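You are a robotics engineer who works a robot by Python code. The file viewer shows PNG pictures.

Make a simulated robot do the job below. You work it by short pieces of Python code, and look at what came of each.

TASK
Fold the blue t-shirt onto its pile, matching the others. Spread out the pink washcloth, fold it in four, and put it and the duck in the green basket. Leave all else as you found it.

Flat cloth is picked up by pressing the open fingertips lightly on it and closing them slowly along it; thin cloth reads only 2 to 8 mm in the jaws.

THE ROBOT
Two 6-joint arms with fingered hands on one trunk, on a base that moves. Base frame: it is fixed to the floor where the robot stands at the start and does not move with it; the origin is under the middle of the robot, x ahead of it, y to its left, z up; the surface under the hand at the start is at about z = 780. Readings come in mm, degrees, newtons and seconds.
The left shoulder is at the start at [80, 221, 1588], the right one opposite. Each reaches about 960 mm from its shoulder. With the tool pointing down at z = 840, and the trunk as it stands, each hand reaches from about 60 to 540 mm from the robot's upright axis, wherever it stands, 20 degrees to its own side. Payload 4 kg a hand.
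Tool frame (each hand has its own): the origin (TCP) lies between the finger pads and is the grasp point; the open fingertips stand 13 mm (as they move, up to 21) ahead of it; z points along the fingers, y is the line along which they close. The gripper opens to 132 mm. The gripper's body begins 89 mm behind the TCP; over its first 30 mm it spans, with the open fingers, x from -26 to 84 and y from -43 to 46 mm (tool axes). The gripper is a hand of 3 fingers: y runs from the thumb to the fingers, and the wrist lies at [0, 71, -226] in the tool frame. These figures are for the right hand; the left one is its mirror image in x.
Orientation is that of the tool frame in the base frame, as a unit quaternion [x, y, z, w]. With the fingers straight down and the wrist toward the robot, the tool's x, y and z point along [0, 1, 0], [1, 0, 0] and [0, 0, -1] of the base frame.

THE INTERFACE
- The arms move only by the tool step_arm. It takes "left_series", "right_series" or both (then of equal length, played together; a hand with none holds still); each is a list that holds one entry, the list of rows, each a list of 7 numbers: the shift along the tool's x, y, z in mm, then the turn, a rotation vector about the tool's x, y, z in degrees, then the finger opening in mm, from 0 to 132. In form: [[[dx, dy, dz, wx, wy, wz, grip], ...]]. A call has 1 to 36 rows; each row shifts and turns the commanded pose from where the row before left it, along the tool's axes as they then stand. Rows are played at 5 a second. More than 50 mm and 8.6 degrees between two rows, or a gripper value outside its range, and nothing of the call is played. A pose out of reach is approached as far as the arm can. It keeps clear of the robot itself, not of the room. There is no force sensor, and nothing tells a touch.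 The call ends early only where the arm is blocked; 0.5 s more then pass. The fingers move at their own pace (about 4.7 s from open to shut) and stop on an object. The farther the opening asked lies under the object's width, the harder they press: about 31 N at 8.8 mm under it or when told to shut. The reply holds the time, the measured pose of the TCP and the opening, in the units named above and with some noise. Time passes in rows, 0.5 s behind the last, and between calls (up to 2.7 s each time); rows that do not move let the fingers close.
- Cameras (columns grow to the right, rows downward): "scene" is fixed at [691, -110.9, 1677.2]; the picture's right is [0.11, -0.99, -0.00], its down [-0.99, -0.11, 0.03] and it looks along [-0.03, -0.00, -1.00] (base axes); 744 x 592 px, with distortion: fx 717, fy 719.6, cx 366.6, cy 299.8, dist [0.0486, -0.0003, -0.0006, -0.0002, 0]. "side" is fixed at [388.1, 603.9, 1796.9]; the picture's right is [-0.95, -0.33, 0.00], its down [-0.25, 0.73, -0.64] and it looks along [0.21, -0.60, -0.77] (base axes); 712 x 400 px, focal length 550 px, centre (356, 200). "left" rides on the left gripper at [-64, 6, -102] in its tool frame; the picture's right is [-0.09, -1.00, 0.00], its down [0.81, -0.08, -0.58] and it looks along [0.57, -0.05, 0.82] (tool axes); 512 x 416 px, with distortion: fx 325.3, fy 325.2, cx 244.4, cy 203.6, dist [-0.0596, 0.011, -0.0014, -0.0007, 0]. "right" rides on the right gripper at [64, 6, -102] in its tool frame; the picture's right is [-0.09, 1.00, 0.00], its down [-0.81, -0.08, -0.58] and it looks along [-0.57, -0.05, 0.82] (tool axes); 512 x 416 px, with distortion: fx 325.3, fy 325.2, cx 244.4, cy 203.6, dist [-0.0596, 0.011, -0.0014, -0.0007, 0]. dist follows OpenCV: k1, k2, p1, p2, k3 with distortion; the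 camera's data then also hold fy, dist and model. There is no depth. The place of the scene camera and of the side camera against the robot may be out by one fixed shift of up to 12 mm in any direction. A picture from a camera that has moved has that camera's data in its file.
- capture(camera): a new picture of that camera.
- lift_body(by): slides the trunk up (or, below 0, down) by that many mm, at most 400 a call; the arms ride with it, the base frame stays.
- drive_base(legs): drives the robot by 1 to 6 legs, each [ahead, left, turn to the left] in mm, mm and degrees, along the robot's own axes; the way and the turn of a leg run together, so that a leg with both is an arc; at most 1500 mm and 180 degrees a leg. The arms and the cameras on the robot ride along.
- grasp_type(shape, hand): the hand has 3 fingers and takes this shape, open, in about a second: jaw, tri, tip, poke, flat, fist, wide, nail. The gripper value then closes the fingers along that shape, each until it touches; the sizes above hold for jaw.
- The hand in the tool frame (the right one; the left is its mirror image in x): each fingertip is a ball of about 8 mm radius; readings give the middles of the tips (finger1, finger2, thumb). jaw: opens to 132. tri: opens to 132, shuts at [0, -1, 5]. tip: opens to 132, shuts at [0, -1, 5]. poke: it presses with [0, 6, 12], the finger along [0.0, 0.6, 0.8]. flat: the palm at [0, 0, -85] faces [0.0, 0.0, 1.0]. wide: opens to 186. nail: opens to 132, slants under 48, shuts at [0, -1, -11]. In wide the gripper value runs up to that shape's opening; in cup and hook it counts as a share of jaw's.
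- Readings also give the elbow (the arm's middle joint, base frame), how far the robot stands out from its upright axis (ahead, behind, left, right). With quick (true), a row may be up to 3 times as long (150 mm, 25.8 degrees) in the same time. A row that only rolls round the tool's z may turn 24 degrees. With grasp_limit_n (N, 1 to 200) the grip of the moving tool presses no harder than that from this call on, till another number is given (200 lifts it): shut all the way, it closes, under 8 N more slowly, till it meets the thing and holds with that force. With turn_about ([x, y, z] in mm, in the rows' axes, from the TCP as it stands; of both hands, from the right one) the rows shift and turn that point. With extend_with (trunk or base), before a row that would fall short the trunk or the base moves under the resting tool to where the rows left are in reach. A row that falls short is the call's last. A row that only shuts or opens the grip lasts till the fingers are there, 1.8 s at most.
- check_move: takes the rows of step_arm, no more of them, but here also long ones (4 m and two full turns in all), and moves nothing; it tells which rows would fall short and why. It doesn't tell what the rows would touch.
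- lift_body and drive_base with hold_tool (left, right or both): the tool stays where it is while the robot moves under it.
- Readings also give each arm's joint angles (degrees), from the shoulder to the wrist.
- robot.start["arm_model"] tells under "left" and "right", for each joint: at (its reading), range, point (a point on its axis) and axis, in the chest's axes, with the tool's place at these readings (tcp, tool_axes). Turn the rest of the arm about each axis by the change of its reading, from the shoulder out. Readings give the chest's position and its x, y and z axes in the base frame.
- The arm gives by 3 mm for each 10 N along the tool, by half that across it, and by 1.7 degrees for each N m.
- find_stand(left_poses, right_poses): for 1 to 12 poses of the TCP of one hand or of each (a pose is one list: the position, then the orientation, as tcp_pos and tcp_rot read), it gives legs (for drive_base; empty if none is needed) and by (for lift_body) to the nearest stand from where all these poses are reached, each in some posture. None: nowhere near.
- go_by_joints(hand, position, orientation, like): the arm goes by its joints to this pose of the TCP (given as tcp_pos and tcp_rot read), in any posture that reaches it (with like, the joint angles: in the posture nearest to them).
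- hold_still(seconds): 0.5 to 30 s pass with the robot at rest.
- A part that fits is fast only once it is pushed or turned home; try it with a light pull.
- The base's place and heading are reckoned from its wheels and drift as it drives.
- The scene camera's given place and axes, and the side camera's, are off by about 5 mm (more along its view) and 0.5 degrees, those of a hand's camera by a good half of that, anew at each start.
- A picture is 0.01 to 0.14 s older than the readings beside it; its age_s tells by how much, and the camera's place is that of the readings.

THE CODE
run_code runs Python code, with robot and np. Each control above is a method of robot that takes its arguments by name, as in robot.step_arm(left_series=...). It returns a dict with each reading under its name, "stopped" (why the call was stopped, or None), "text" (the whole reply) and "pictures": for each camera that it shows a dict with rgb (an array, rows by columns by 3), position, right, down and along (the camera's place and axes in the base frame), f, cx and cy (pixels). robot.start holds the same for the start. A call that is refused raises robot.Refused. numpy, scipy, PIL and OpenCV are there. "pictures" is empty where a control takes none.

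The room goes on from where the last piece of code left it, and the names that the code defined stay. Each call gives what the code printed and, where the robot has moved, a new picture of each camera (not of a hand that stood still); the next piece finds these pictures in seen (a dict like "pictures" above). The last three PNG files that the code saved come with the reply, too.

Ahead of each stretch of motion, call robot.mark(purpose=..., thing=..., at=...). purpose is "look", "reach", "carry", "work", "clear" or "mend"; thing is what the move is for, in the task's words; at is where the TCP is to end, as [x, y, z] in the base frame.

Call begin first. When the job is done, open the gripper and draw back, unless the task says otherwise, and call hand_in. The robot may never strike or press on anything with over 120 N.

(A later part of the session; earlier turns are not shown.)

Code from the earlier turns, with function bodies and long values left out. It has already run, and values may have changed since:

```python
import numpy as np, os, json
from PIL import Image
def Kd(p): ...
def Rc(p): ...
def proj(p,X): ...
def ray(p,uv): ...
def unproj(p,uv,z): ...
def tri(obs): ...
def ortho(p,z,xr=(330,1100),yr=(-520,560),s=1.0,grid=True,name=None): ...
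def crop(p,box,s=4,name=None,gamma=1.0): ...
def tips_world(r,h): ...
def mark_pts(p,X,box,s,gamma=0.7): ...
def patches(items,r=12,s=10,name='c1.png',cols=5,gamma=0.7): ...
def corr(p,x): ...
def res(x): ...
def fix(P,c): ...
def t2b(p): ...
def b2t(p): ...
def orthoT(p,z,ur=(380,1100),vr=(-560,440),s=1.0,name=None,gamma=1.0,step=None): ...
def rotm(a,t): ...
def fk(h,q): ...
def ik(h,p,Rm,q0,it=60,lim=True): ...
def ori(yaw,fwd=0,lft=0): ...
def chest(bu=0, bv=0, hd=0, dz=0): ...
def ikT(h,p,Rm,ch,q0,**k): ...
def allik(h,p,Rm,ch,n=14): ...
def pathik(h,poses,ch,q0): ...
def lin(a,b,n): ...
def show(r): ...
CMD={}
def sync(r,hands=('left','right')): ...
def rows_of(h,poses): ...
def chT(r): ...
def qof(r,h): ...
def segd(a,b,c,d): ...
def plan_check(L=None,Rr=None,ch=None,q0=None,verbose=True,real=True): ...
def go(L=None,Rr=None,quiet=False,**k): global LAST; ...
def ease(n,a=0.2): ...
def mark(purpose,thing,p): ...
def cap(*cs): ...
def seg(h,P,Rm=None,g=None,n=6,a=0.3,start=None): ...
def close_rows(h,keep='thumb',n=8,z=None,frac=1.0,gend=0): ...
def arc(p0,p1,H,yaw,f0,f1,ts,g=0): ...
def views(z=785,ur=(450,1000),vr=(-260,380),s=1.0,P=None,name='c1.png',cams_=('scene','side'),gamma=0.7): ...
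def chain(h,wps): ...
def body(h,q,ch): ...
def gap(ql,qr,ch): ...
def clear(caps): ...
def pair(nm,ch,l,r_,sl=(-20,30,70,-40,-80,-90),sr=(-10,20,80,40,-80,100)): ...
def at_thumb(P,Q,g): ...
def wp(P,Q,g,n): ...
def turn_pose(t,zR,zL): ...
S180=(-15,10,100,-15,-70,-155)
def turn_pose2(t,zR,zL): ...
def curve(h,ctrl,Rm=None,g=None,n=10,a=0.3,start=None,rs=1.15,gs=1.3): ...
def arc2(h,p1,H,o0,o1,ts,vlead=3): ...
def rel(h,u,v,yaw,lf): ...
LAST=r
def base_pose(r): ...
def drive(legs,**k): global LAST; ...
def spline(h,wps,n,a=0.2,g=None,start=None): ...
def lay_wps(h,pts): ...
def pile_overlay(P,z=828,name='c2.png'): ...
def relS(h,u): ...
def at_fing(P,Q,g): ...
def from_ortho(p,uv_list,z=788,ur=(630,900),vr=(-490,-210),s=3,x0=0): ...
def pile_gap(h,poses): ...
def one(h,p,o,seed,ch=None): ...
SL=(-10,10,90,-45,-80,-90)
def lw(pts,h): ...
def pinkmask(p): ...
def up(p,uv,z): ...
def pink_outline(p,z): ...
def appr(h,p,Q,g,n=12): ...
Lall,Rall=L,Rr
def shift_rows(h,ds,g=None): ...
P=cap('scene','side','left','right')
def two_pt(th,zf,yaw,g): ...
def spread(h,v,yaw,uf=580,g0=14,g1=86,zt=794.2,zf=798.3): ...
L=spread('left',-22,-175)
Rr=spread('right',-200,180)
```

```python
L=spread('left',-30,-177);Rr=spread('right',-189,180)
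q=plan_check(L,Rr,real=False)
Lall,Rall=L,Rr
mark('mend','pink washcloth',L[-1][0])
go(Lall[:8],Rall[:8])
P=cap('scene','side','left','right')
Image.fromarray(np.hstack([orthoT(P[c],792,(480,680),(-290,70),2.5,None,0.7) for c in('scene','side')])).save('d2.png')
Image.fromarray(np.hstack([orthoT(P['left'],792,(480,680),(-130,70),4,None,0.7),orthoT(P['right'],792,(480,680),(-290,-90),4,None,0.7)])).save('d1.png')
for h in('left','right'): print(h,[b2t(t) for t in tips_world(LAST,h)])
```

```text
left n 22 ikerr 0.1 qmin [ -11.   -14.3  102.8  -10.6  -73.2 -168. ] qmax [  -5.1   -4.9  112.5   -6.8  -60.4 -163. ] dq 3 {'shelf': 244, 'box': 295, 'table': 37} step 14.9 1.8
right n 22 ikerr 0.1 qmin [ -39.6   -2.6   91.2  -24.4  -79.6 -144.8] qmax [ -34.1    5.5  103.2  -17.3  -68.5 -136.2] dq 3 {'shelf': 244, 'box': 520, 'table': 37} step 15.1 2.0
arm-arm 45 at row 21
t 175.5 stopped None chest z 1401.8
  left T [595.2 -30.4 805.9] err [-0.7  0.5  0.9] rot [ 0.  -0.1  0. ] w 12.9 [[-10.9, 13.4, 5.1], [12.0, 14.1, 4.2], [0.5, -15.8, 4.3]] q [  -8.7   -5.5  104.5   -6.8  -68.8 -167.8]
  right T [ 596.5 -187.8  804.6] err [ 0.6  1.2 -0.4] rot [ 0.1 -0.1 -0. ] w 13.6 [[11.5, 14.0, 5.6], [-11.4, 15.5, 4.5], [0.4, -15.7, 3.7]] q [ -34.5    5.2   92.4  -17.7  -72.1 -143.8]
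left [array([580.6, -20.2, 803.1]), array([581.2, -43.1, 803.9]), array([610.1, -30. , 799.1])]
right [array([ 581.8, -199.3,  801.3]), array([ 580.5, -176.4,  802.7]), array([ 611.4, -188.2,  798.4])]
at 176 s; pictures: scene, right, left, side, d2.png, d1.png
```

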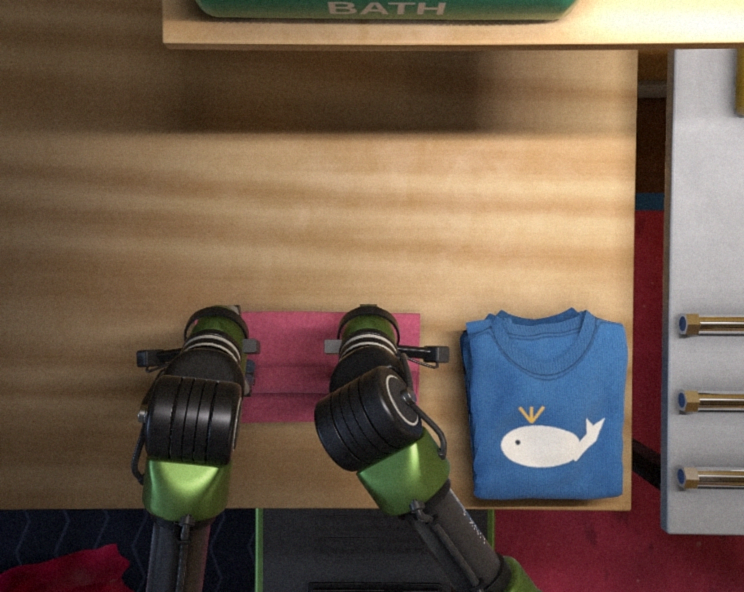

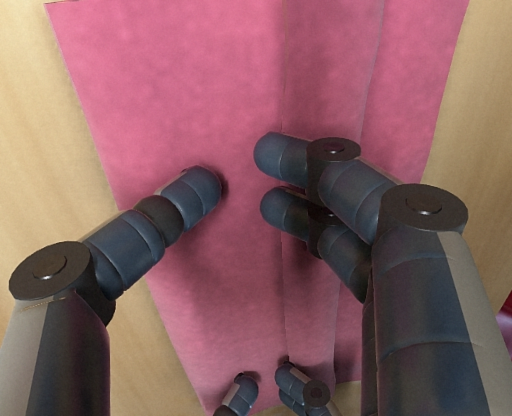

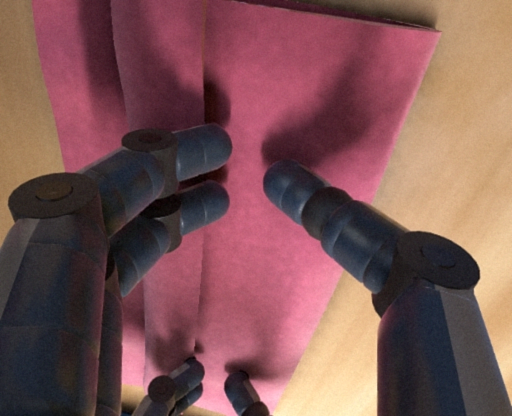

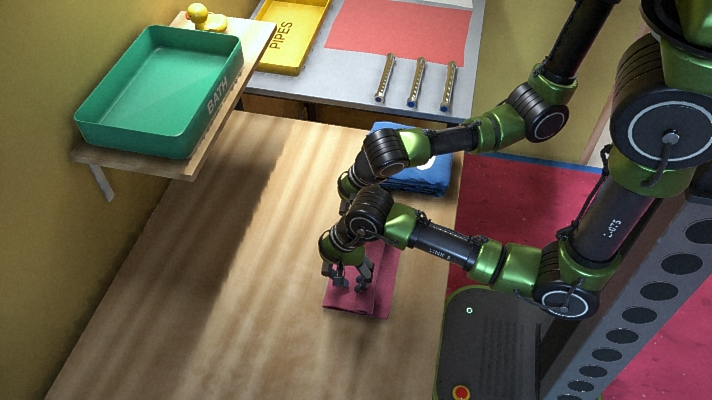

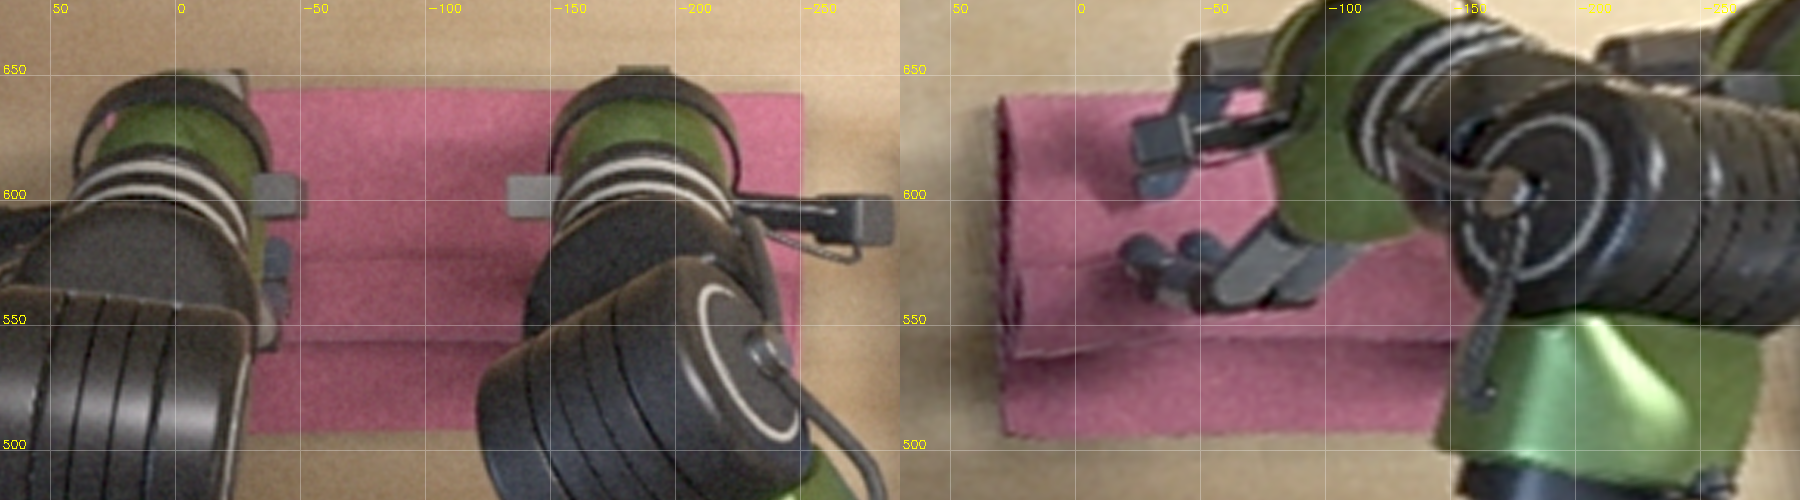

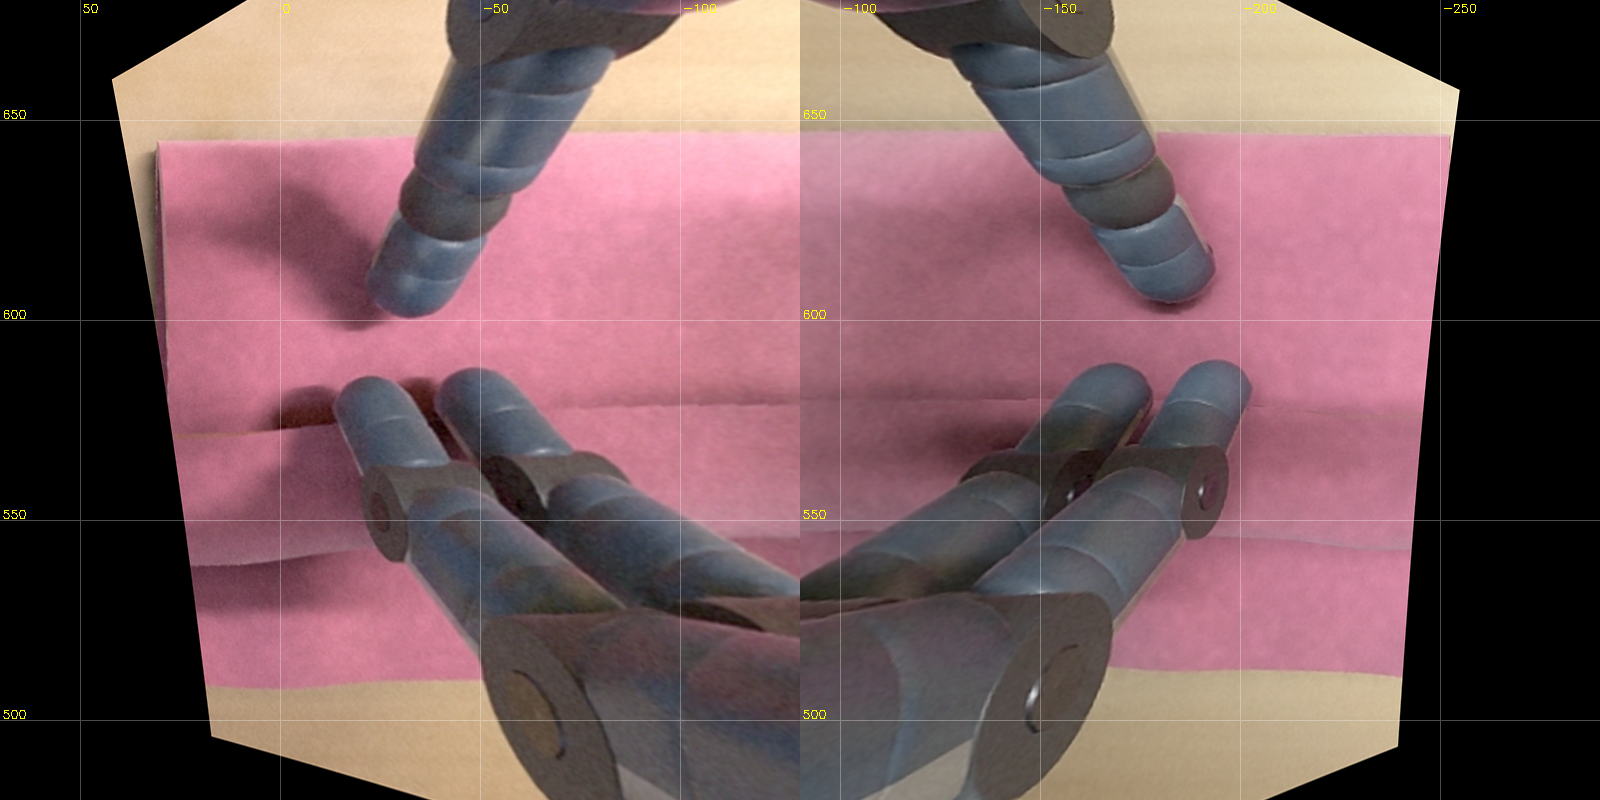

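```python
def spread2(v,yaw,uf,dz,g0=14,g1=84,zt=794.6,zf=799.0):
    ut=uf+17+g0;zt+=dz;zf+=dz
    pe=two_pt((ut,v,zt),zf,yaw,g0)
    a=[(pe[0]+[3,0,4],pe[1],g0),(pe[0]+[0,0,2],pe[1],g0),pe]
    n=13
    for i in range(1,n+1):
        a.append(two_pt((ut,v,zt),zf,yaw,g0+(g1-g0)*i/n))
    return a
L=spread2(-30,-177,570,-0.8);Rr=spread2(-189,180,571,0.3)
q=plan_check(L,Rr,real=False)
go(L,Rr)
P=cap('scene','side','left','right')
Image.fromarray(np.hstack([orthoT(P[c],788,(460,680),(-290,70),2.5,None,0.7) for c in('scene','side')])).save('d2.png')
Image.fromarray(np.hstack([orthoT(P['left'],788,(460,680),(-130,70),4,None,0.7),orthoT(P['right'],788,(460,680),(-290,-90),4,None,0.7)])).save('d1.png')
for h in('left','right'): print(h,[b2t(t) for t in tips_world(LAST,h)])
```

```text
left n 16 ikerr 0.1 qmin [ -11.3  -15.6  104.1  -10.1  -69.2 -167.5] qmax [  -8.9   -5.6  111.7   -6.9  -60.5 -163.6] dq 2 {'shelf': 251, 'box': 325, 'table': 36} step 6.9 1.5
right n 16 ikerr 0.1 qmin [ -40.3   -3.1   92.5  -24.5  -72.8 -144.2] qmax [ -34.4    5.   100.3  -17.2  -69.2 -136.7] dq 1 {'shelf': 250, 'box': 520, 'table': 37} step 6.0 1.5
arm-arm 45 at row 15
t 179.3 stopped None chest z 1401.8
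  left T [549.6 -32.1 802.1] err [-0.8  0.5  1.3] rot [-0.2 -0.2 -0. ] w 82.9 [[-12.1, 48.7, 5.0], [12.5, 49.5, 5.0], [-0.3, -50.9, 3.8]] q [ -11.1  -16.2  112.6   -9.8  -60.4 -163.8]
  right T [ 551.6 -187.9  801.8] err [ 0.3  1.1 -0.1] rot [ 0.2  0.2 -0. ] w 82.2 [[11.9, 49.3, 4.3], [-12.3, 49.0, 5.8], [-0.7, -50.5, 4.1]] q [ -40.6   -3.2  100.5  -24.5  -69.4 -136.4]
left [array([500.1, -22.6, 799.5]), array([500.6, -47.2, 799.6]), array([600.2, -29.2, 795.8])]
right [array([ 502.1, -199.8,  800.3]), array([ 502.3, -175.6,  798.8]), array([ 601.8, -187.2,  794.9])]
at 179 s; pictures: scene, right, left, side, d2.png, d1.png
```

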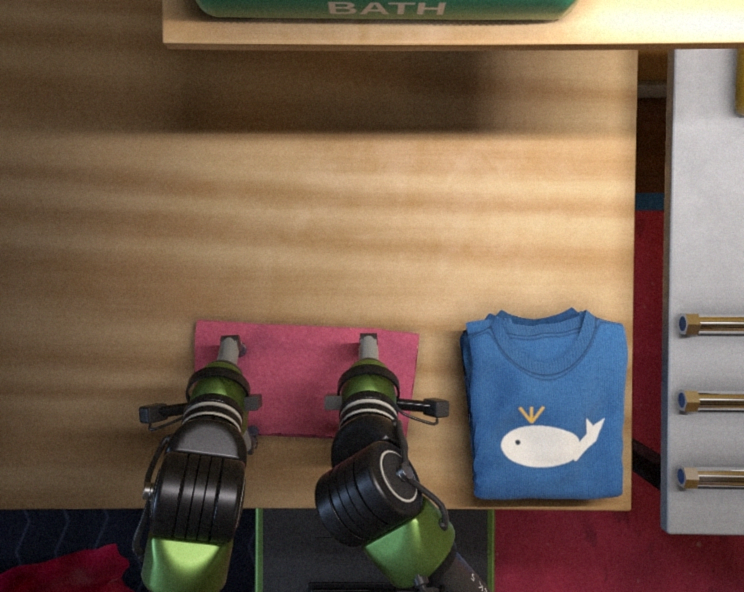

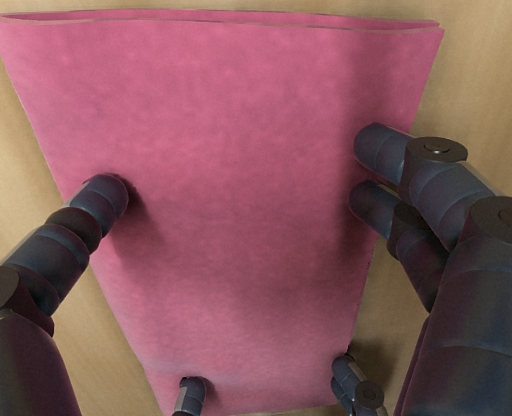

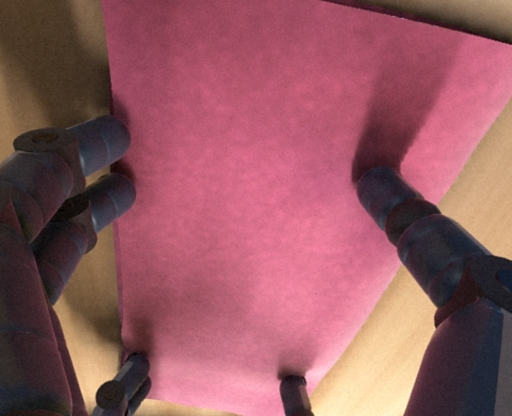

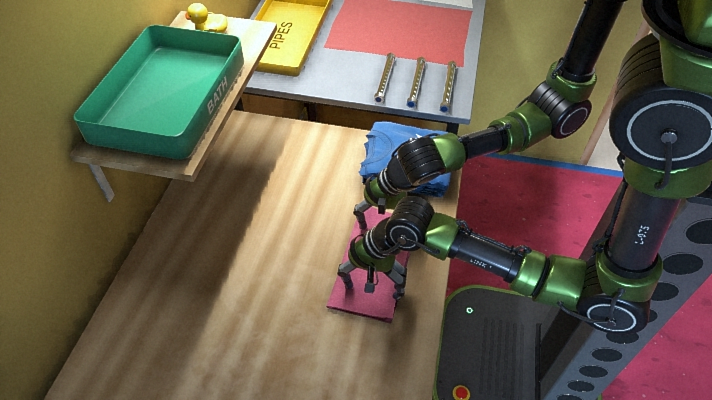

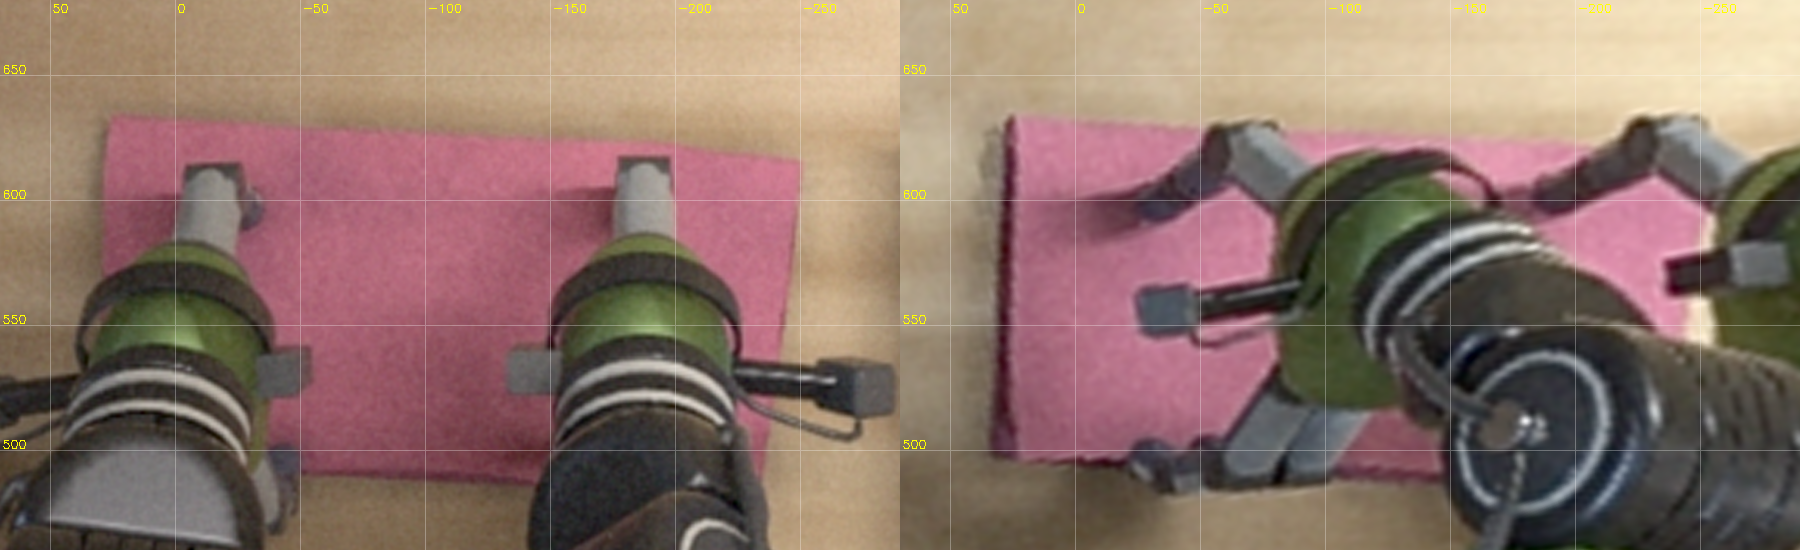

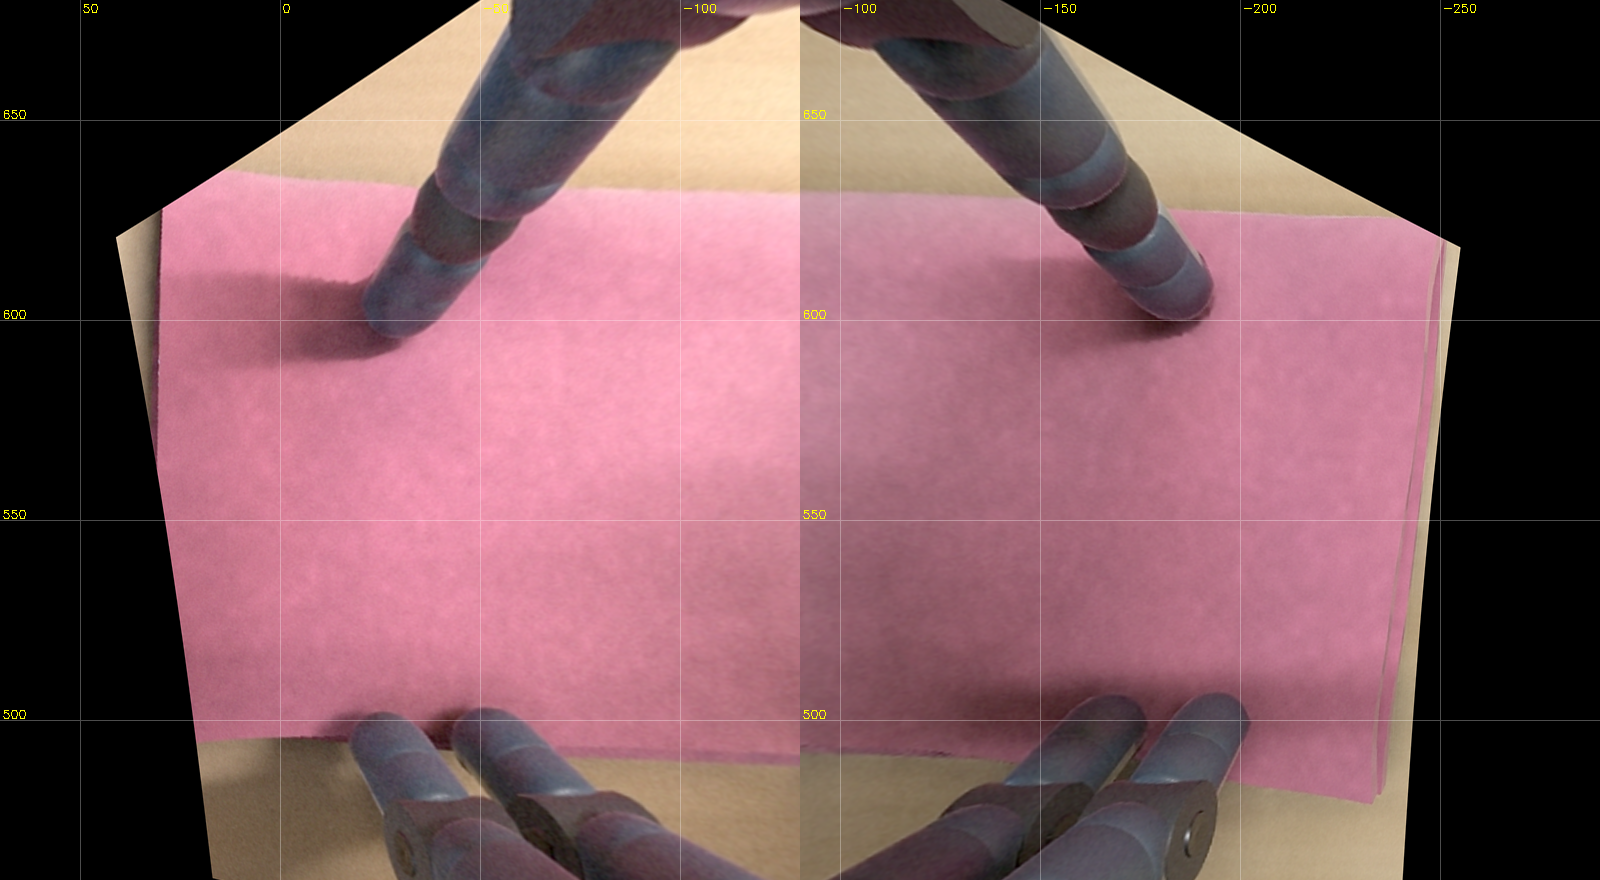

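```python
crop(P['side'],(170,0,260,60),16,'d3.png',0.9)
crop(P['side'],(60,0,290,200),6,'d4.png',0.8)
print(S180,SL)
```

```text
(-15, 10, 100, -15, -70, -155) (-10, 10, 90, -45, -80, -90)
at 179 s; pictures: d3.png, d4.png
```

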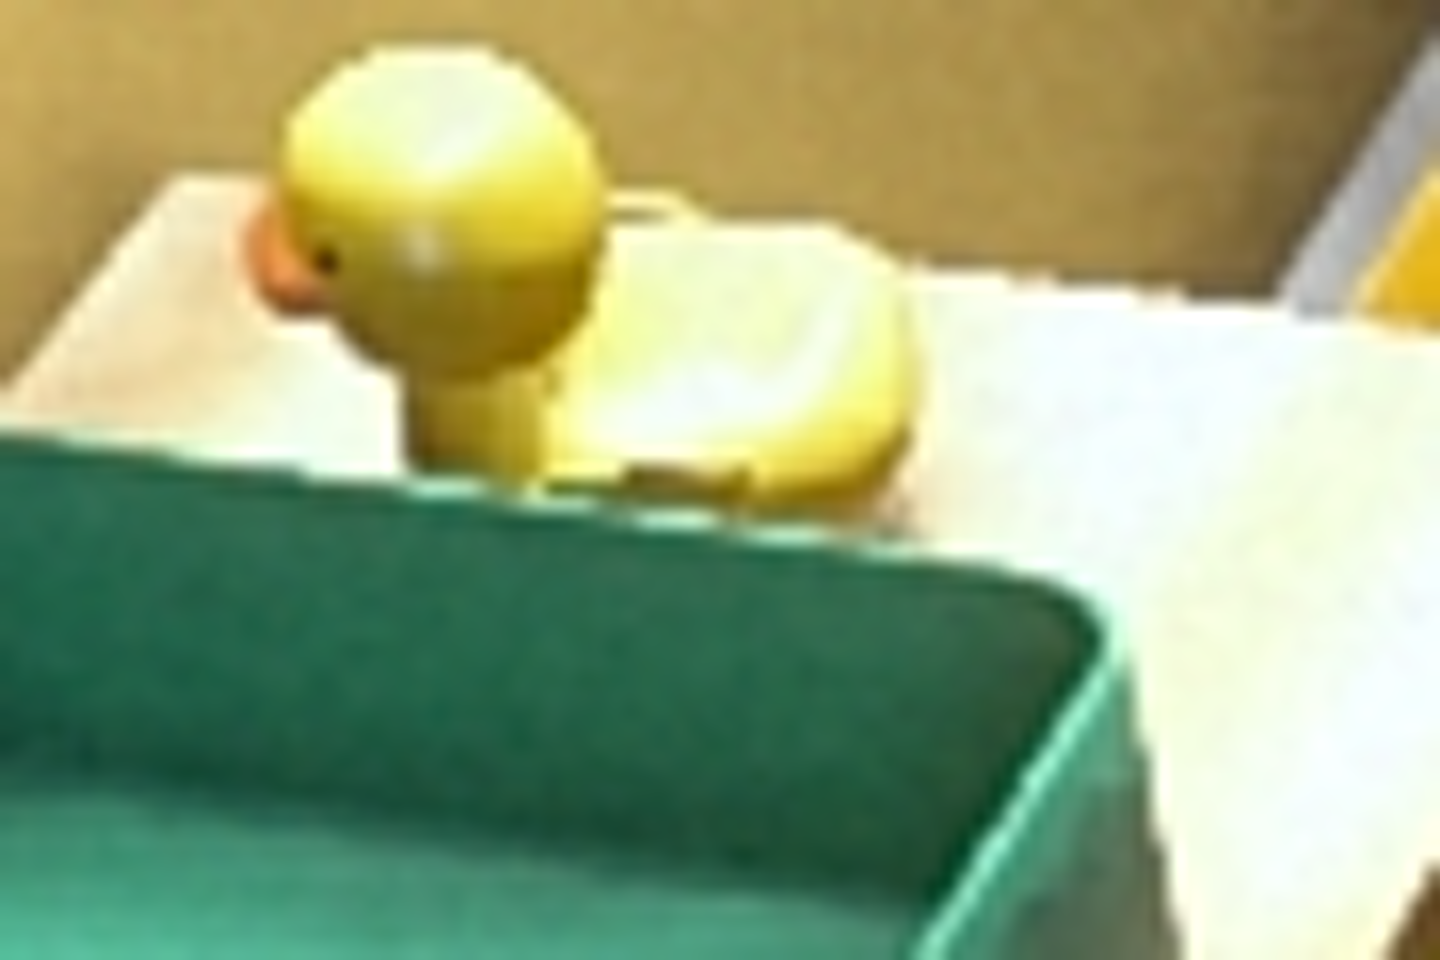

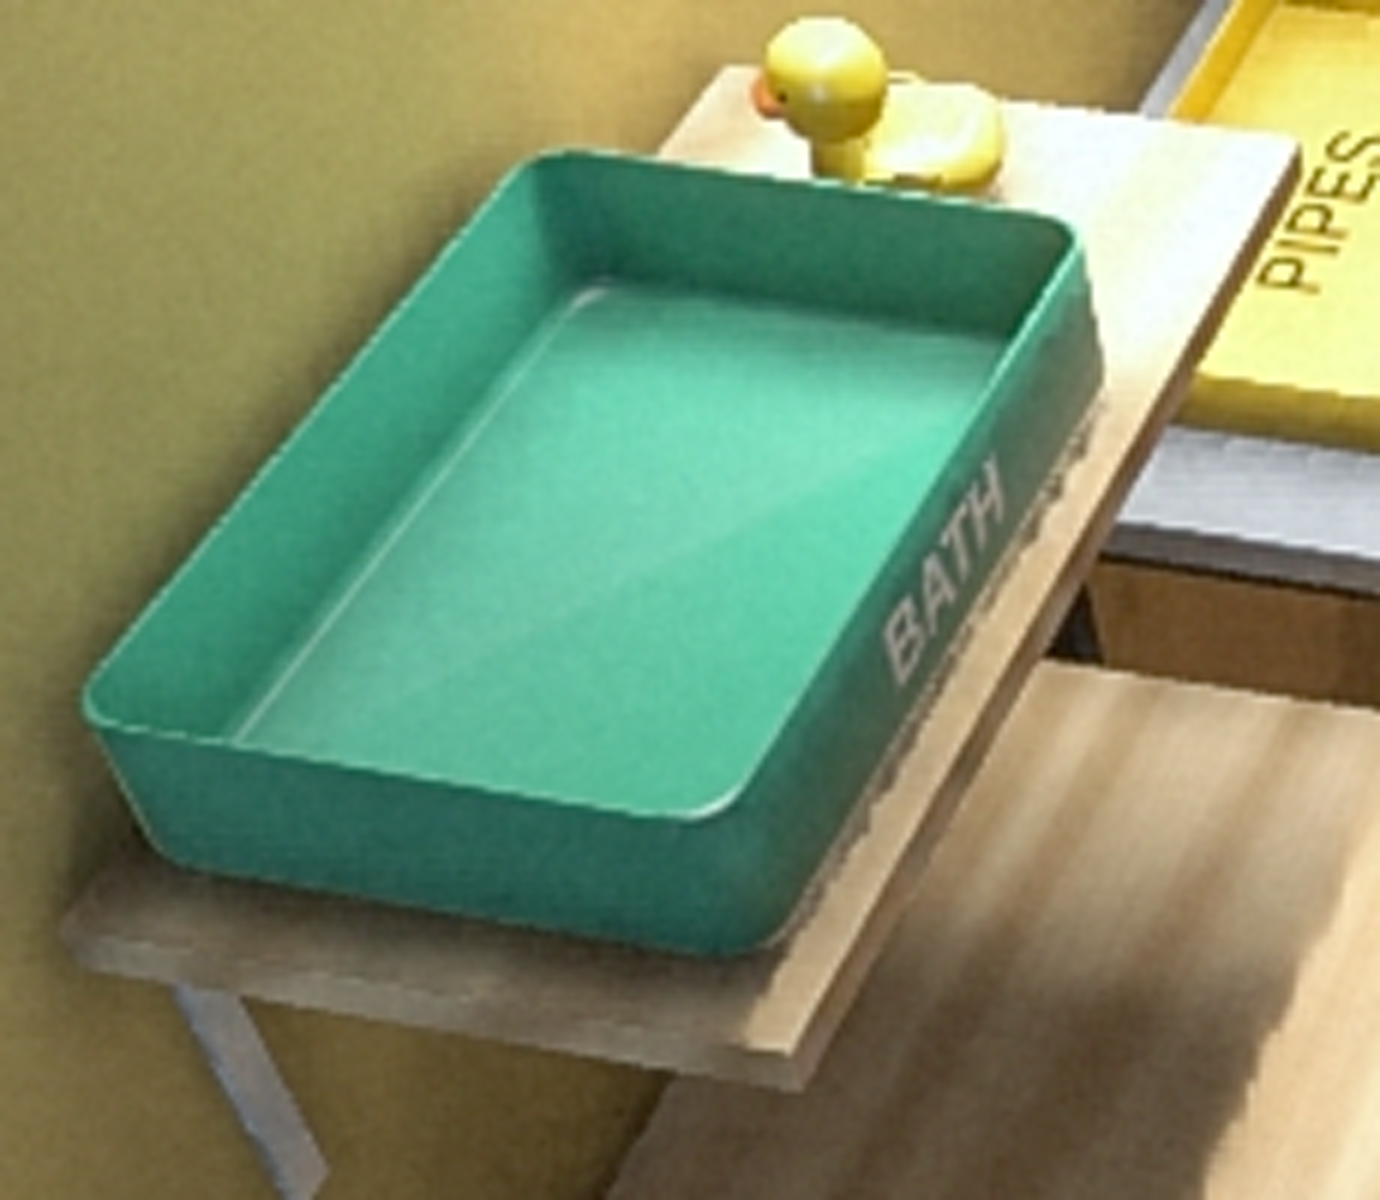

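```python
c0=chT(LAST)
for dz in (0,70,140):
    ch=(c0[0]+[0,0,dz],c0[1]);print('--- dz',dz)
    for p,o in [((563,0,796),(-93,0,0)),((563,0,796),(-93,10,0)),((558,-100,860),(-93,10,8)),((553,-180,808),(-93,10,18)),((553,-180,808),(-93,0,0)),((553,-180,808),(-93,0,-10)),((557,-125,800),(-93,0,-10)),((557,-125,800),(-93,10,-10))]:
        one('left',p,o,SL,ch)
    for p,o in [((915,-125,1250),(-178,0,0)),((915,-125,1250),(-178,20,0)),((1025,-125,1103),(-178,20,0)),((1025,-125,1103),(-178,0,0))]:
        one('left',p,o,(-15,40,70,-10,-70,-160),ch)
    for p,o in [((965,-414,1237),(90,30,0)),((1020,-414,1142),(90,30,0)),((1020,-414,1142),(90,15,0)),((1010,-270,1146),(90,30,0))]:
        one('right',p,o,(-10,50,70,-10,-70,-90),ch)
```

```text
--- dz 0
left (563, 0, 796) (-93, 0, 0) [ -15   -4  100  -40 -102  -85] 0.1 shelf 276
left (563, 0, 796) (-93, 10, 0) [-16 -10 105 -42 -95 -77] 0.0 shelf 315
left (558, -100, 860) (-93, 10, 8) [ -36   -1  105  -51 -115  -72] 13.7 shelf 306
left (553, -180, 808) (-93, 10, 18) [ -49   11   79  -52 -115  -56] 46.2 shelf 321
left (553, -180, 808) (-93, 0, 0) [ -39    7   89  -36 -115  -65] 14.7 shelf 280
left (553, -180, 808) (-93, 0, -10) [ -34    3   95  -28 -112  -66] 0.1 shelf 280
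left (557, -125, 800) (-93, 0, -10) [ -27    0   98  -29 -108  -72] 0.0 shelf 278
left (557, -125, 800) (-93, 10, -10) [ -30   -6  103  -32 -102  -64] 0.0 shelf 318
left (915, -125, 1250) (-178, 0, 0) [ -13   66   64  -10  -91 -168] 0.0 shelf 92
left (915, -125, 1250) (-178, 20, 0) [ -15   53   86  -14  -80 -168] 0.0 shelf 91
left (1025, -125, 1103) (-178, 20, 0) [ -12   59   46  -17  -47 -161] 0.1 shelf -24
left (1025, -125, 1103) (-178, 0, 0) [ -11   79   10  -10  -50 -164] 38.1 shelf -24
right (965, -414, 1237) (90, 30, 0) [ -7  61  66 -44 -99 -91] 0.0 shelf 92
right (1020, -414, 1142) (90, 30, 0) [ -7  65  40 -43 -83 -76] 0.0 shelf 8
right (1020, -414, 1142) (90, 15, 0) [ -6  78  19 -40 -87 -80] 32.6 shelf 12
right (1010, -270, 1146) (90, 30, 0) [-18  77  18 -47 -84 -60] 0.0 shelf -14
--- dz 70
left (563, 0, 796) (-93, 0, 0) [-15  -3  87 -39 -93 -77] 0.0 shelf 274
left (563, 0, 796) (-93, 10, 0) [-16  -9  92 -42 -86 -69] 0.0 shelf 313
left (558, -100, 860) (-93, 10, 8) [ -36   -1   93  -47 -109  -62] 0.0 shelf 310
left (553, -180, 808) (-93, 10, 18) [ -48   14   62  -47 -113  -45] 0.0 shelf 318
left (553, -180, 808) (-93, 0, 0) [ -39    8   76  -33 -107  -57] 0.0 shelf 279
left (553, -180, 808) (-93, 0, -10) [ -34    4   82  -26 -102  -60] 0.0 shelf 279
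left (557, -125, 800) (-93, 0, -10) [-27   0  85 -28 -98 -66] 0.0 shelf 277
left (557, -125, 800) (-93, 10, -10) [-30  -5  90 -31 -92 -58] 0.0 shelf 316
left (915, -125, 1250) (-178, 0, 0) [ -13   59   65  -10  -86 -168] 0.0 shelf 92
left (915, -125, 1250) (-178, 20, 0) [ -15   46   86  -15  -74 -167] 0.0 shelf 91
left (1025, -125, 1103) (-178, 20, 0) [ -12   58   36  -20  -37 -155] 0.0 shelf -24
left (1025, -125, 1103) (-178, 0, 0) [ -11   74   10  -10  -45 -163] 47.9 shelf -22
right (965, -414, 1237) (90, 30, 0) [ -7  55  66 -43 -95 -86] 0.0 shelf 92
right (1020, -414, 1142) (90, 30, 0) [ -7  63  33 -45 -76 -69] 0.0 shelf 8
right (1020, -414, 1142) (90, 15, 0) [ -6  73  17 -40 -82 -76] 40.7 shelf 15
right (1010, -270, 1146) (90, 30, 0) [-18  68  25 -47 -82 -59] 8.4 shelf -12
--- dz 140
left (563, 0, 796) (-93, 0, 0) [-15   1  70 -39 -83 -69] 0.1 shelf 272
left (563, 0, 796) (-93, 10, 0) [-16  -5  76 -43 -77 -61] 0.0 shelf 311
left (558, -100, 860) (-93, 10, 8) [ -36    1   79  -45 -101  -53] 0.0 shelf 310
left (553, -180, 808) (-93, 10, 18) [ -48   22   36  -43 -101  -32] 0.0 shelf 316
left (553, -180, 808) (-93, 0, 0) [-39  13  58 -31 -96 -50] 0.0 shelf 277
left (553, -180, 808) (-93, 0, -10) [-34   8  66 -25 -90 -55] 0.0 shelf 278
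left (557, -125, 800) (-93, 0, -10) [-27   4  69 -27 -86 -60] 0.0 shelf 275
left (557, -125, 800) (-93, 10, -10) [-30  -2  74 -32 -81 -52] 0.0 shelf 315
left (915, -125, 1250) (-178, 0, 0) [ -13   54   64  -10  -79 -166] 0.0 shelf 92
left (915, -125, 1250) (-178, 20, 0) [ -15   40   84  -15  -66 -164] 0.0 shelf 91
left (1025, -125, 1103) (-178, 20, 0) [ -12   63   14  -30  -21 -144] 27.9 shelf -24
left (1025, -125, 1103) (-178, 0, 0) [ -11   69   10  -11  -40 -162] 64.1 shelf -22
right (965, -414, 1237) (90, 30, 0) [ -7  50  63 -43 -89 -81] 0.0 shelf 92
right (1020, -414, 1142) (90, 30, 0) [ -7  74   2 -51 -61 -52] 5.7 shelf 23
right (1020, -414, 1142) (90, 15, 0) [ -6  68  17 -40 -78 -73] 54.4 shelf 21
right (1010, -270, 1146) (90, 30, 0) [-18  63  23 -47 -78 -54] 24.4 shelf -9
at 179 s; pictures: none, as the robot has not moved
```

```python
z0=LAST['chest position'][2]
mark('clear','pink washcloth',CMD['left'][0]+[0,0,70])
r=robot.lift_body(by=70);LAST=r
dz=r['chest position'][2]-z0;print(dz,r['stopped'],r['clock'])
for h in CMD:
    CMD[h][0]=CMD[h][0]+[0,0,dz];print(h,b2t(r[h+'_tcp_pos'])-CMD[h][0])
P=cap('scene','side','left','right')
Image.fromarray(np.hstack([orthoT(P['left'],787,(450,680),(-150,70),4,None,0.7),orthoT(P['right'],787,(450,680),(-290,-70),4,None,0.7)])).save('d1.png')
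Image.fromarray(np.hstack([orthoT(P[c],787,(460,680),(-290,70),2.5,None,0.7) for c in('scene','side')])).save('d2.png')
```

```text
70.0 None 180.9
left [-0.5  0.6  0.3]
right [ 0.8  1.2 -1.4]
at 181 s; pictures: scene, right, left, side, d1.png, d2.png
```

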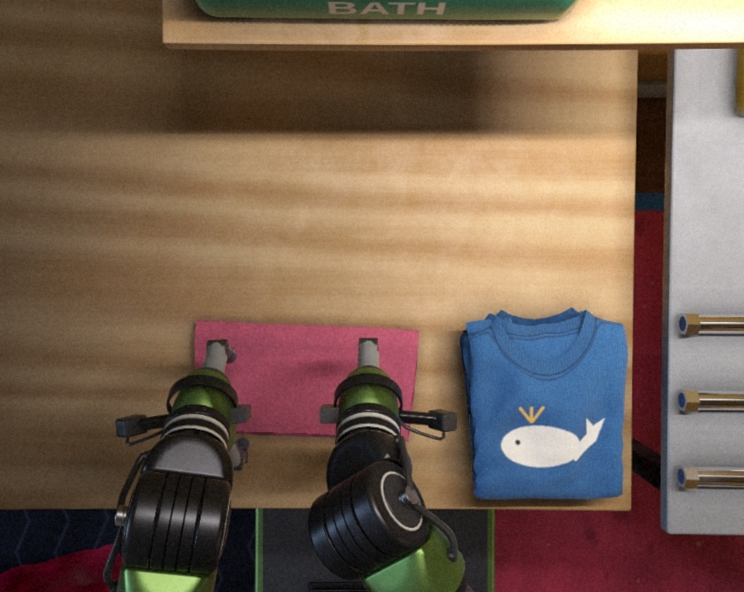

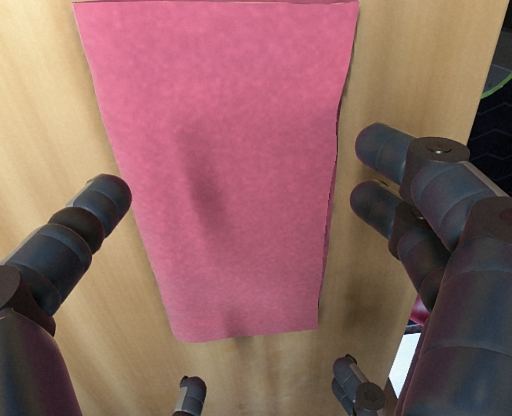

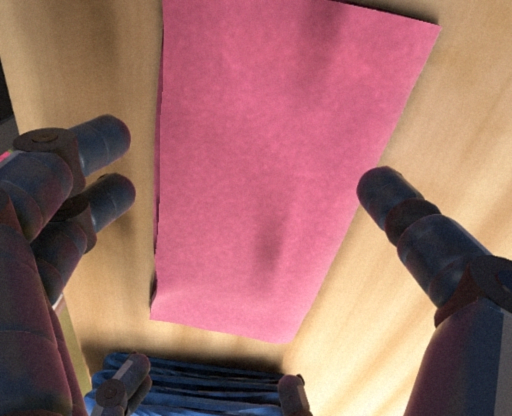

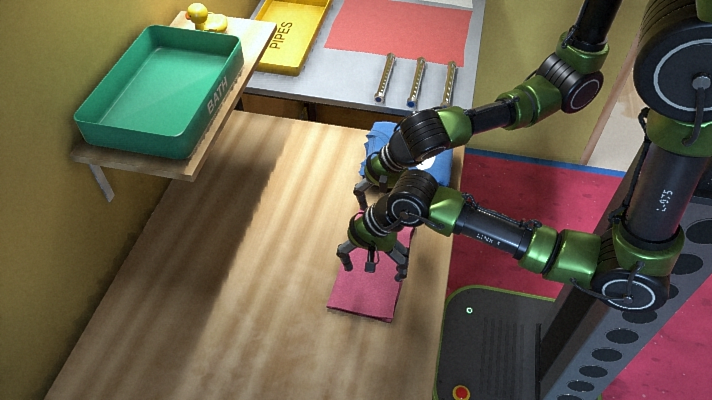

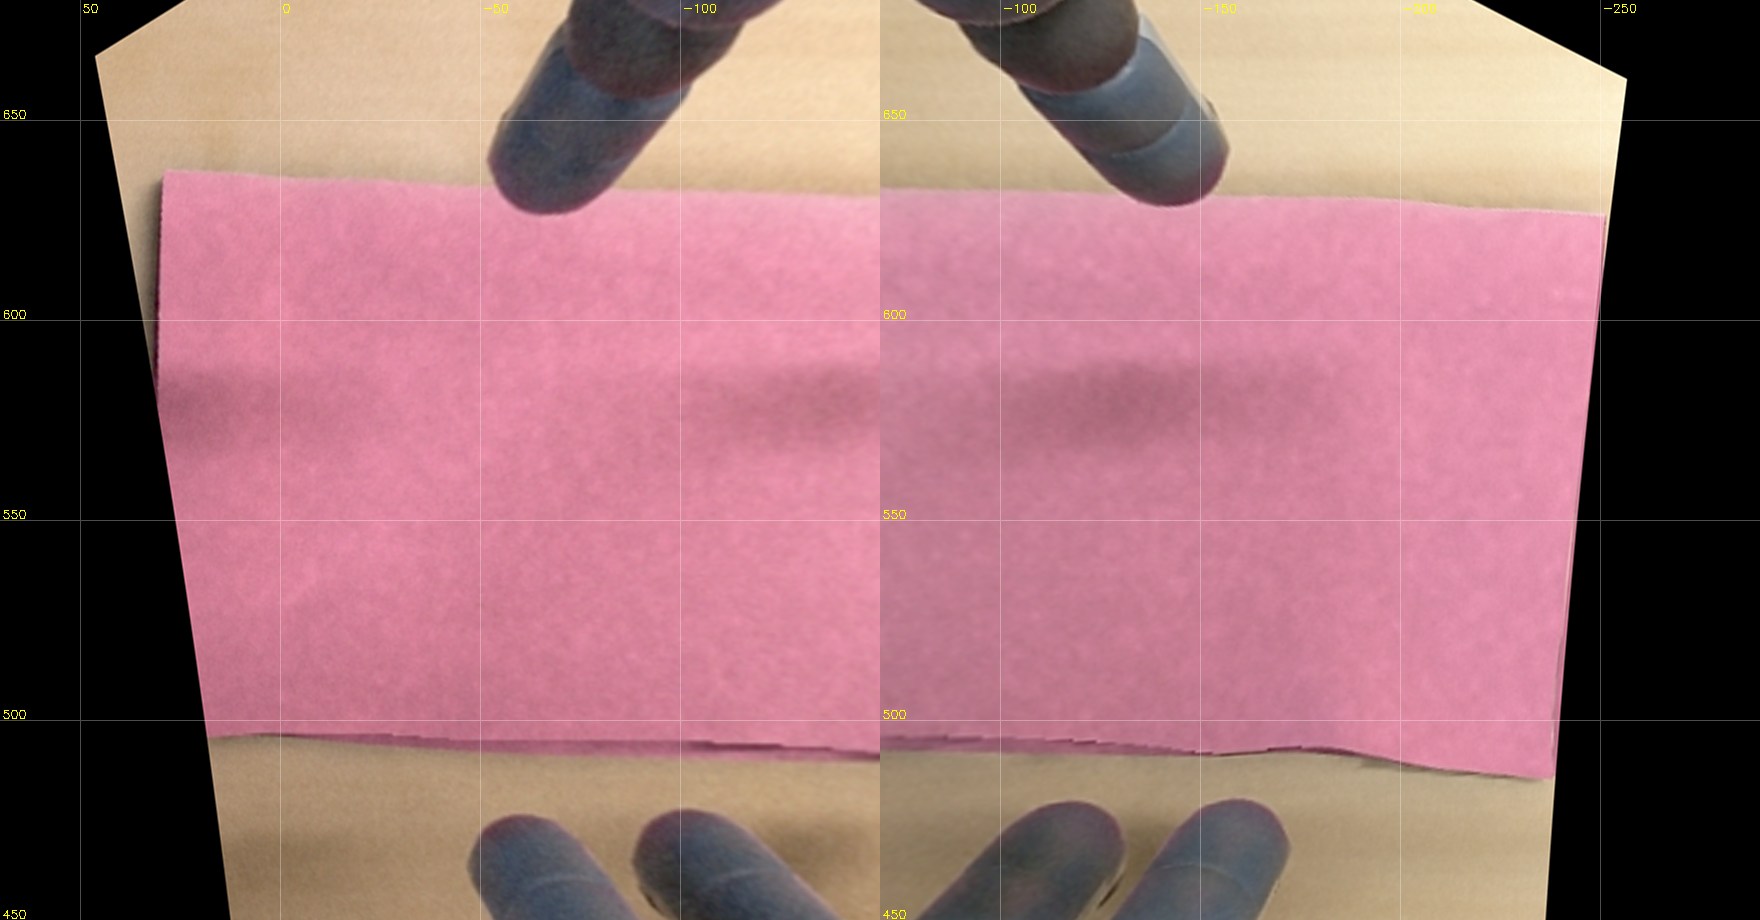

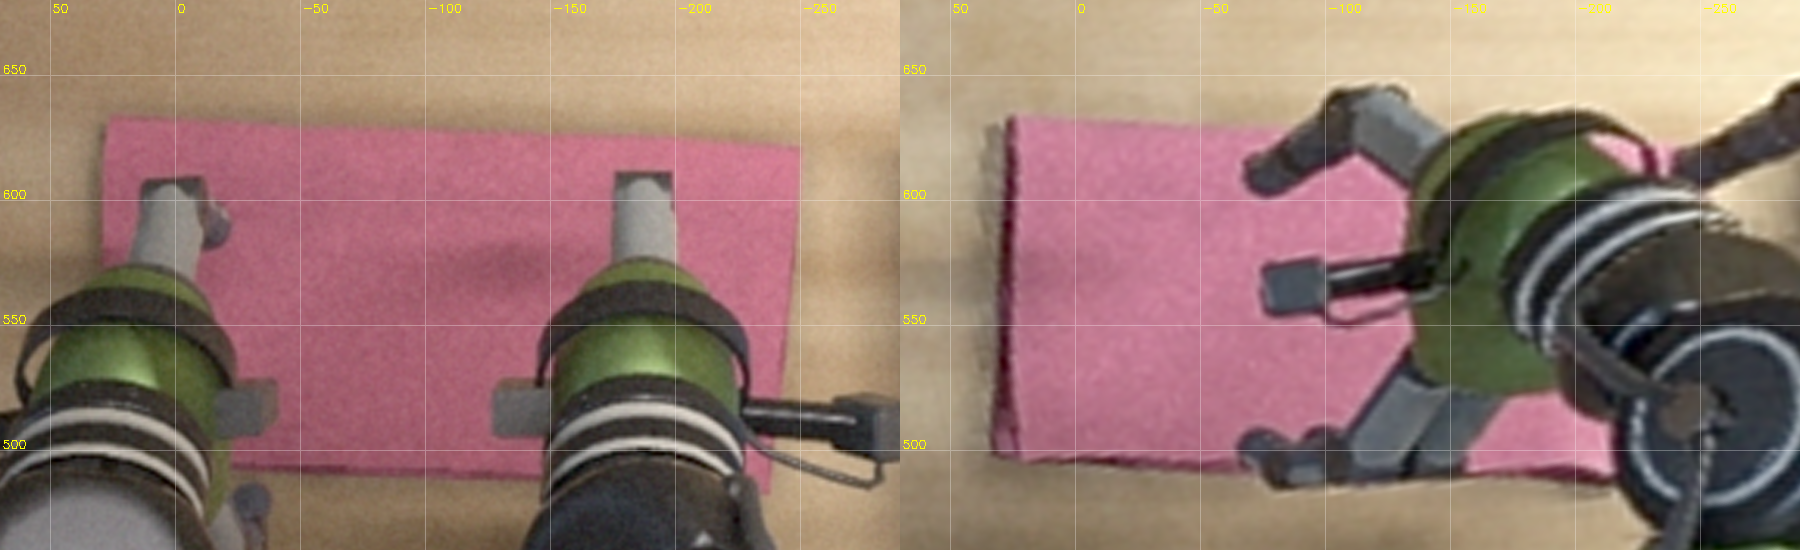

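```python
g=36;QL=ori(-92.5,0,2)
pl=at_thumb((565,23,792),QL,g);pl[2]=796
n=20
L=curve('left',[(560,-8,875),(pl[0],pl[1],862),(pl[0],pl[1],812)],QL,g,n=n,a=0.3)
QD=ori(90,30,0)
Rr=curve('right',[(600,-290,1000),(720,-414,1260),(955,-414,1250)],QD,70,n=n,a=0.25,rs=1.05)
q=plan_check(L,Rr,real=True);print(pile_gap('right',Rr),pl)
```

```text
left n 20 ikerr 0.0 qmin [ -16.5  -15.5   88.9  -41.4  -97.4 -162.9] qmax [-11.4  -2.8 111.7 -10.5 -60.6 -77.1] dq 7 {'shelf': 271, 'box': 324, 'table': 45} step 5.7 7.0
right n 20 ikerr 0.1 qmin [ -40.    -4.6   69.8  -44.2 -104.1 -136.5] qmax [ -7.3  54.3 124.  -24.6 -69.6 -88.2] dq 9 {'shelf': 96, 'box': 523, 'table': 112} step 42.8 6.6
arm-arm 47 at row 0
every row is in reach
left fingertips at the last pose, as now bent (base frame): [[552.0, 11.0, 806.0], [576.0, 12.0, 806.0], [557.0, 111.0, 810.0]]
right fingertips at the last pose, as now bent (base frame): [[983.0, -254.0, 1239.0], [1003.0, -252.0, 1251.0], [1004.0, -354.0, 1246.0]]
84.89520353197113 [563.8  -4.1 796. ]
at 181 s; pictures: scene, side
```

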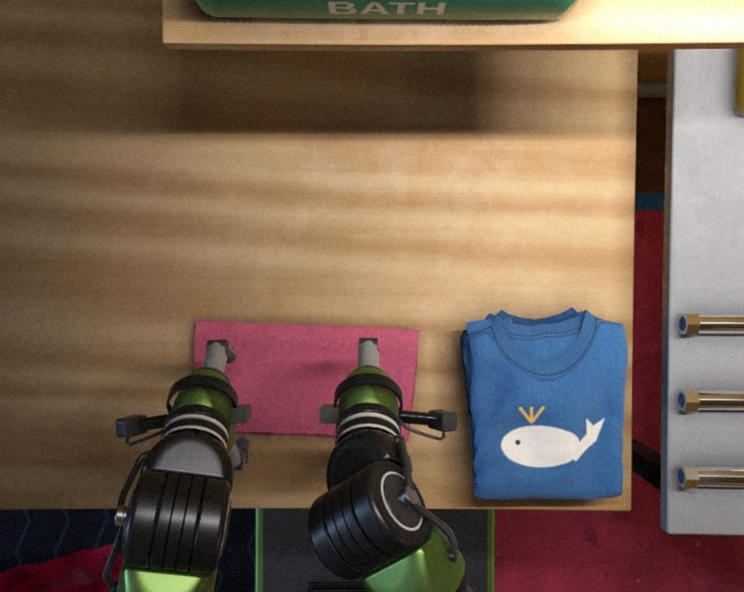

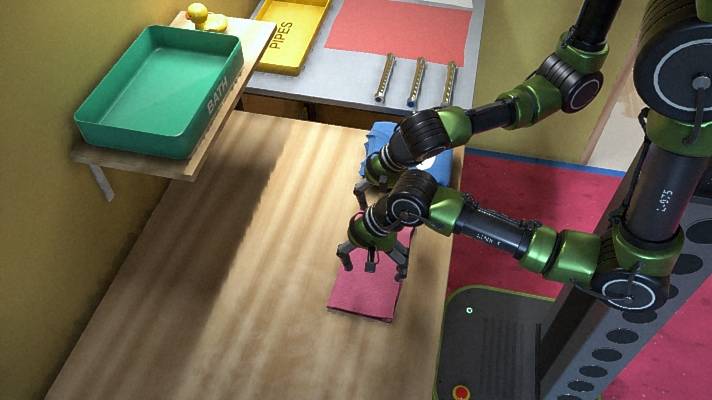

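```python
mark('reach','pink washcloth',pl)
go(L,Rr)
P=cap('scene','side','left','right');PD0=P
Image.fromarray(np.hstack([crop(P[c],(0,0,512,416),2,gamma=0.85) for c in('left','right')])).save('d1.png')
orthoT(P['left'],787,(470,660),(-100,70),5,'d2.png',0.7);
```

```text
t 185.2 stopped None chest z 1471.9
  left T [563.8  -3.7 812.9] err [-0.   0.4  0.9] rot [-0.2 -0.  -0.3] w 35.3 [[-11.5, 26.1, 4.4], [11.8, 26.1, 4.2], [-0.3, -27.2, 4.5]] q [-16.3  -3.7  90.4 -40.8 -96.4 -77.5]
  right T [ 956.  -414.4 1249.3] err [ 1.  -0.4 -0.7] rot [ 0.  -0.1  0. ] w 70.3 [[11.6, 42.6, 4.6], [-11.6, 43.0, 5.4], [-0.5, -44.5, 4.2]] q [ -7.4  53.6  71.6 -43.9 -97.9 -88.7]
at 185 s; pictures: scene, right, left, side, d2.png
```

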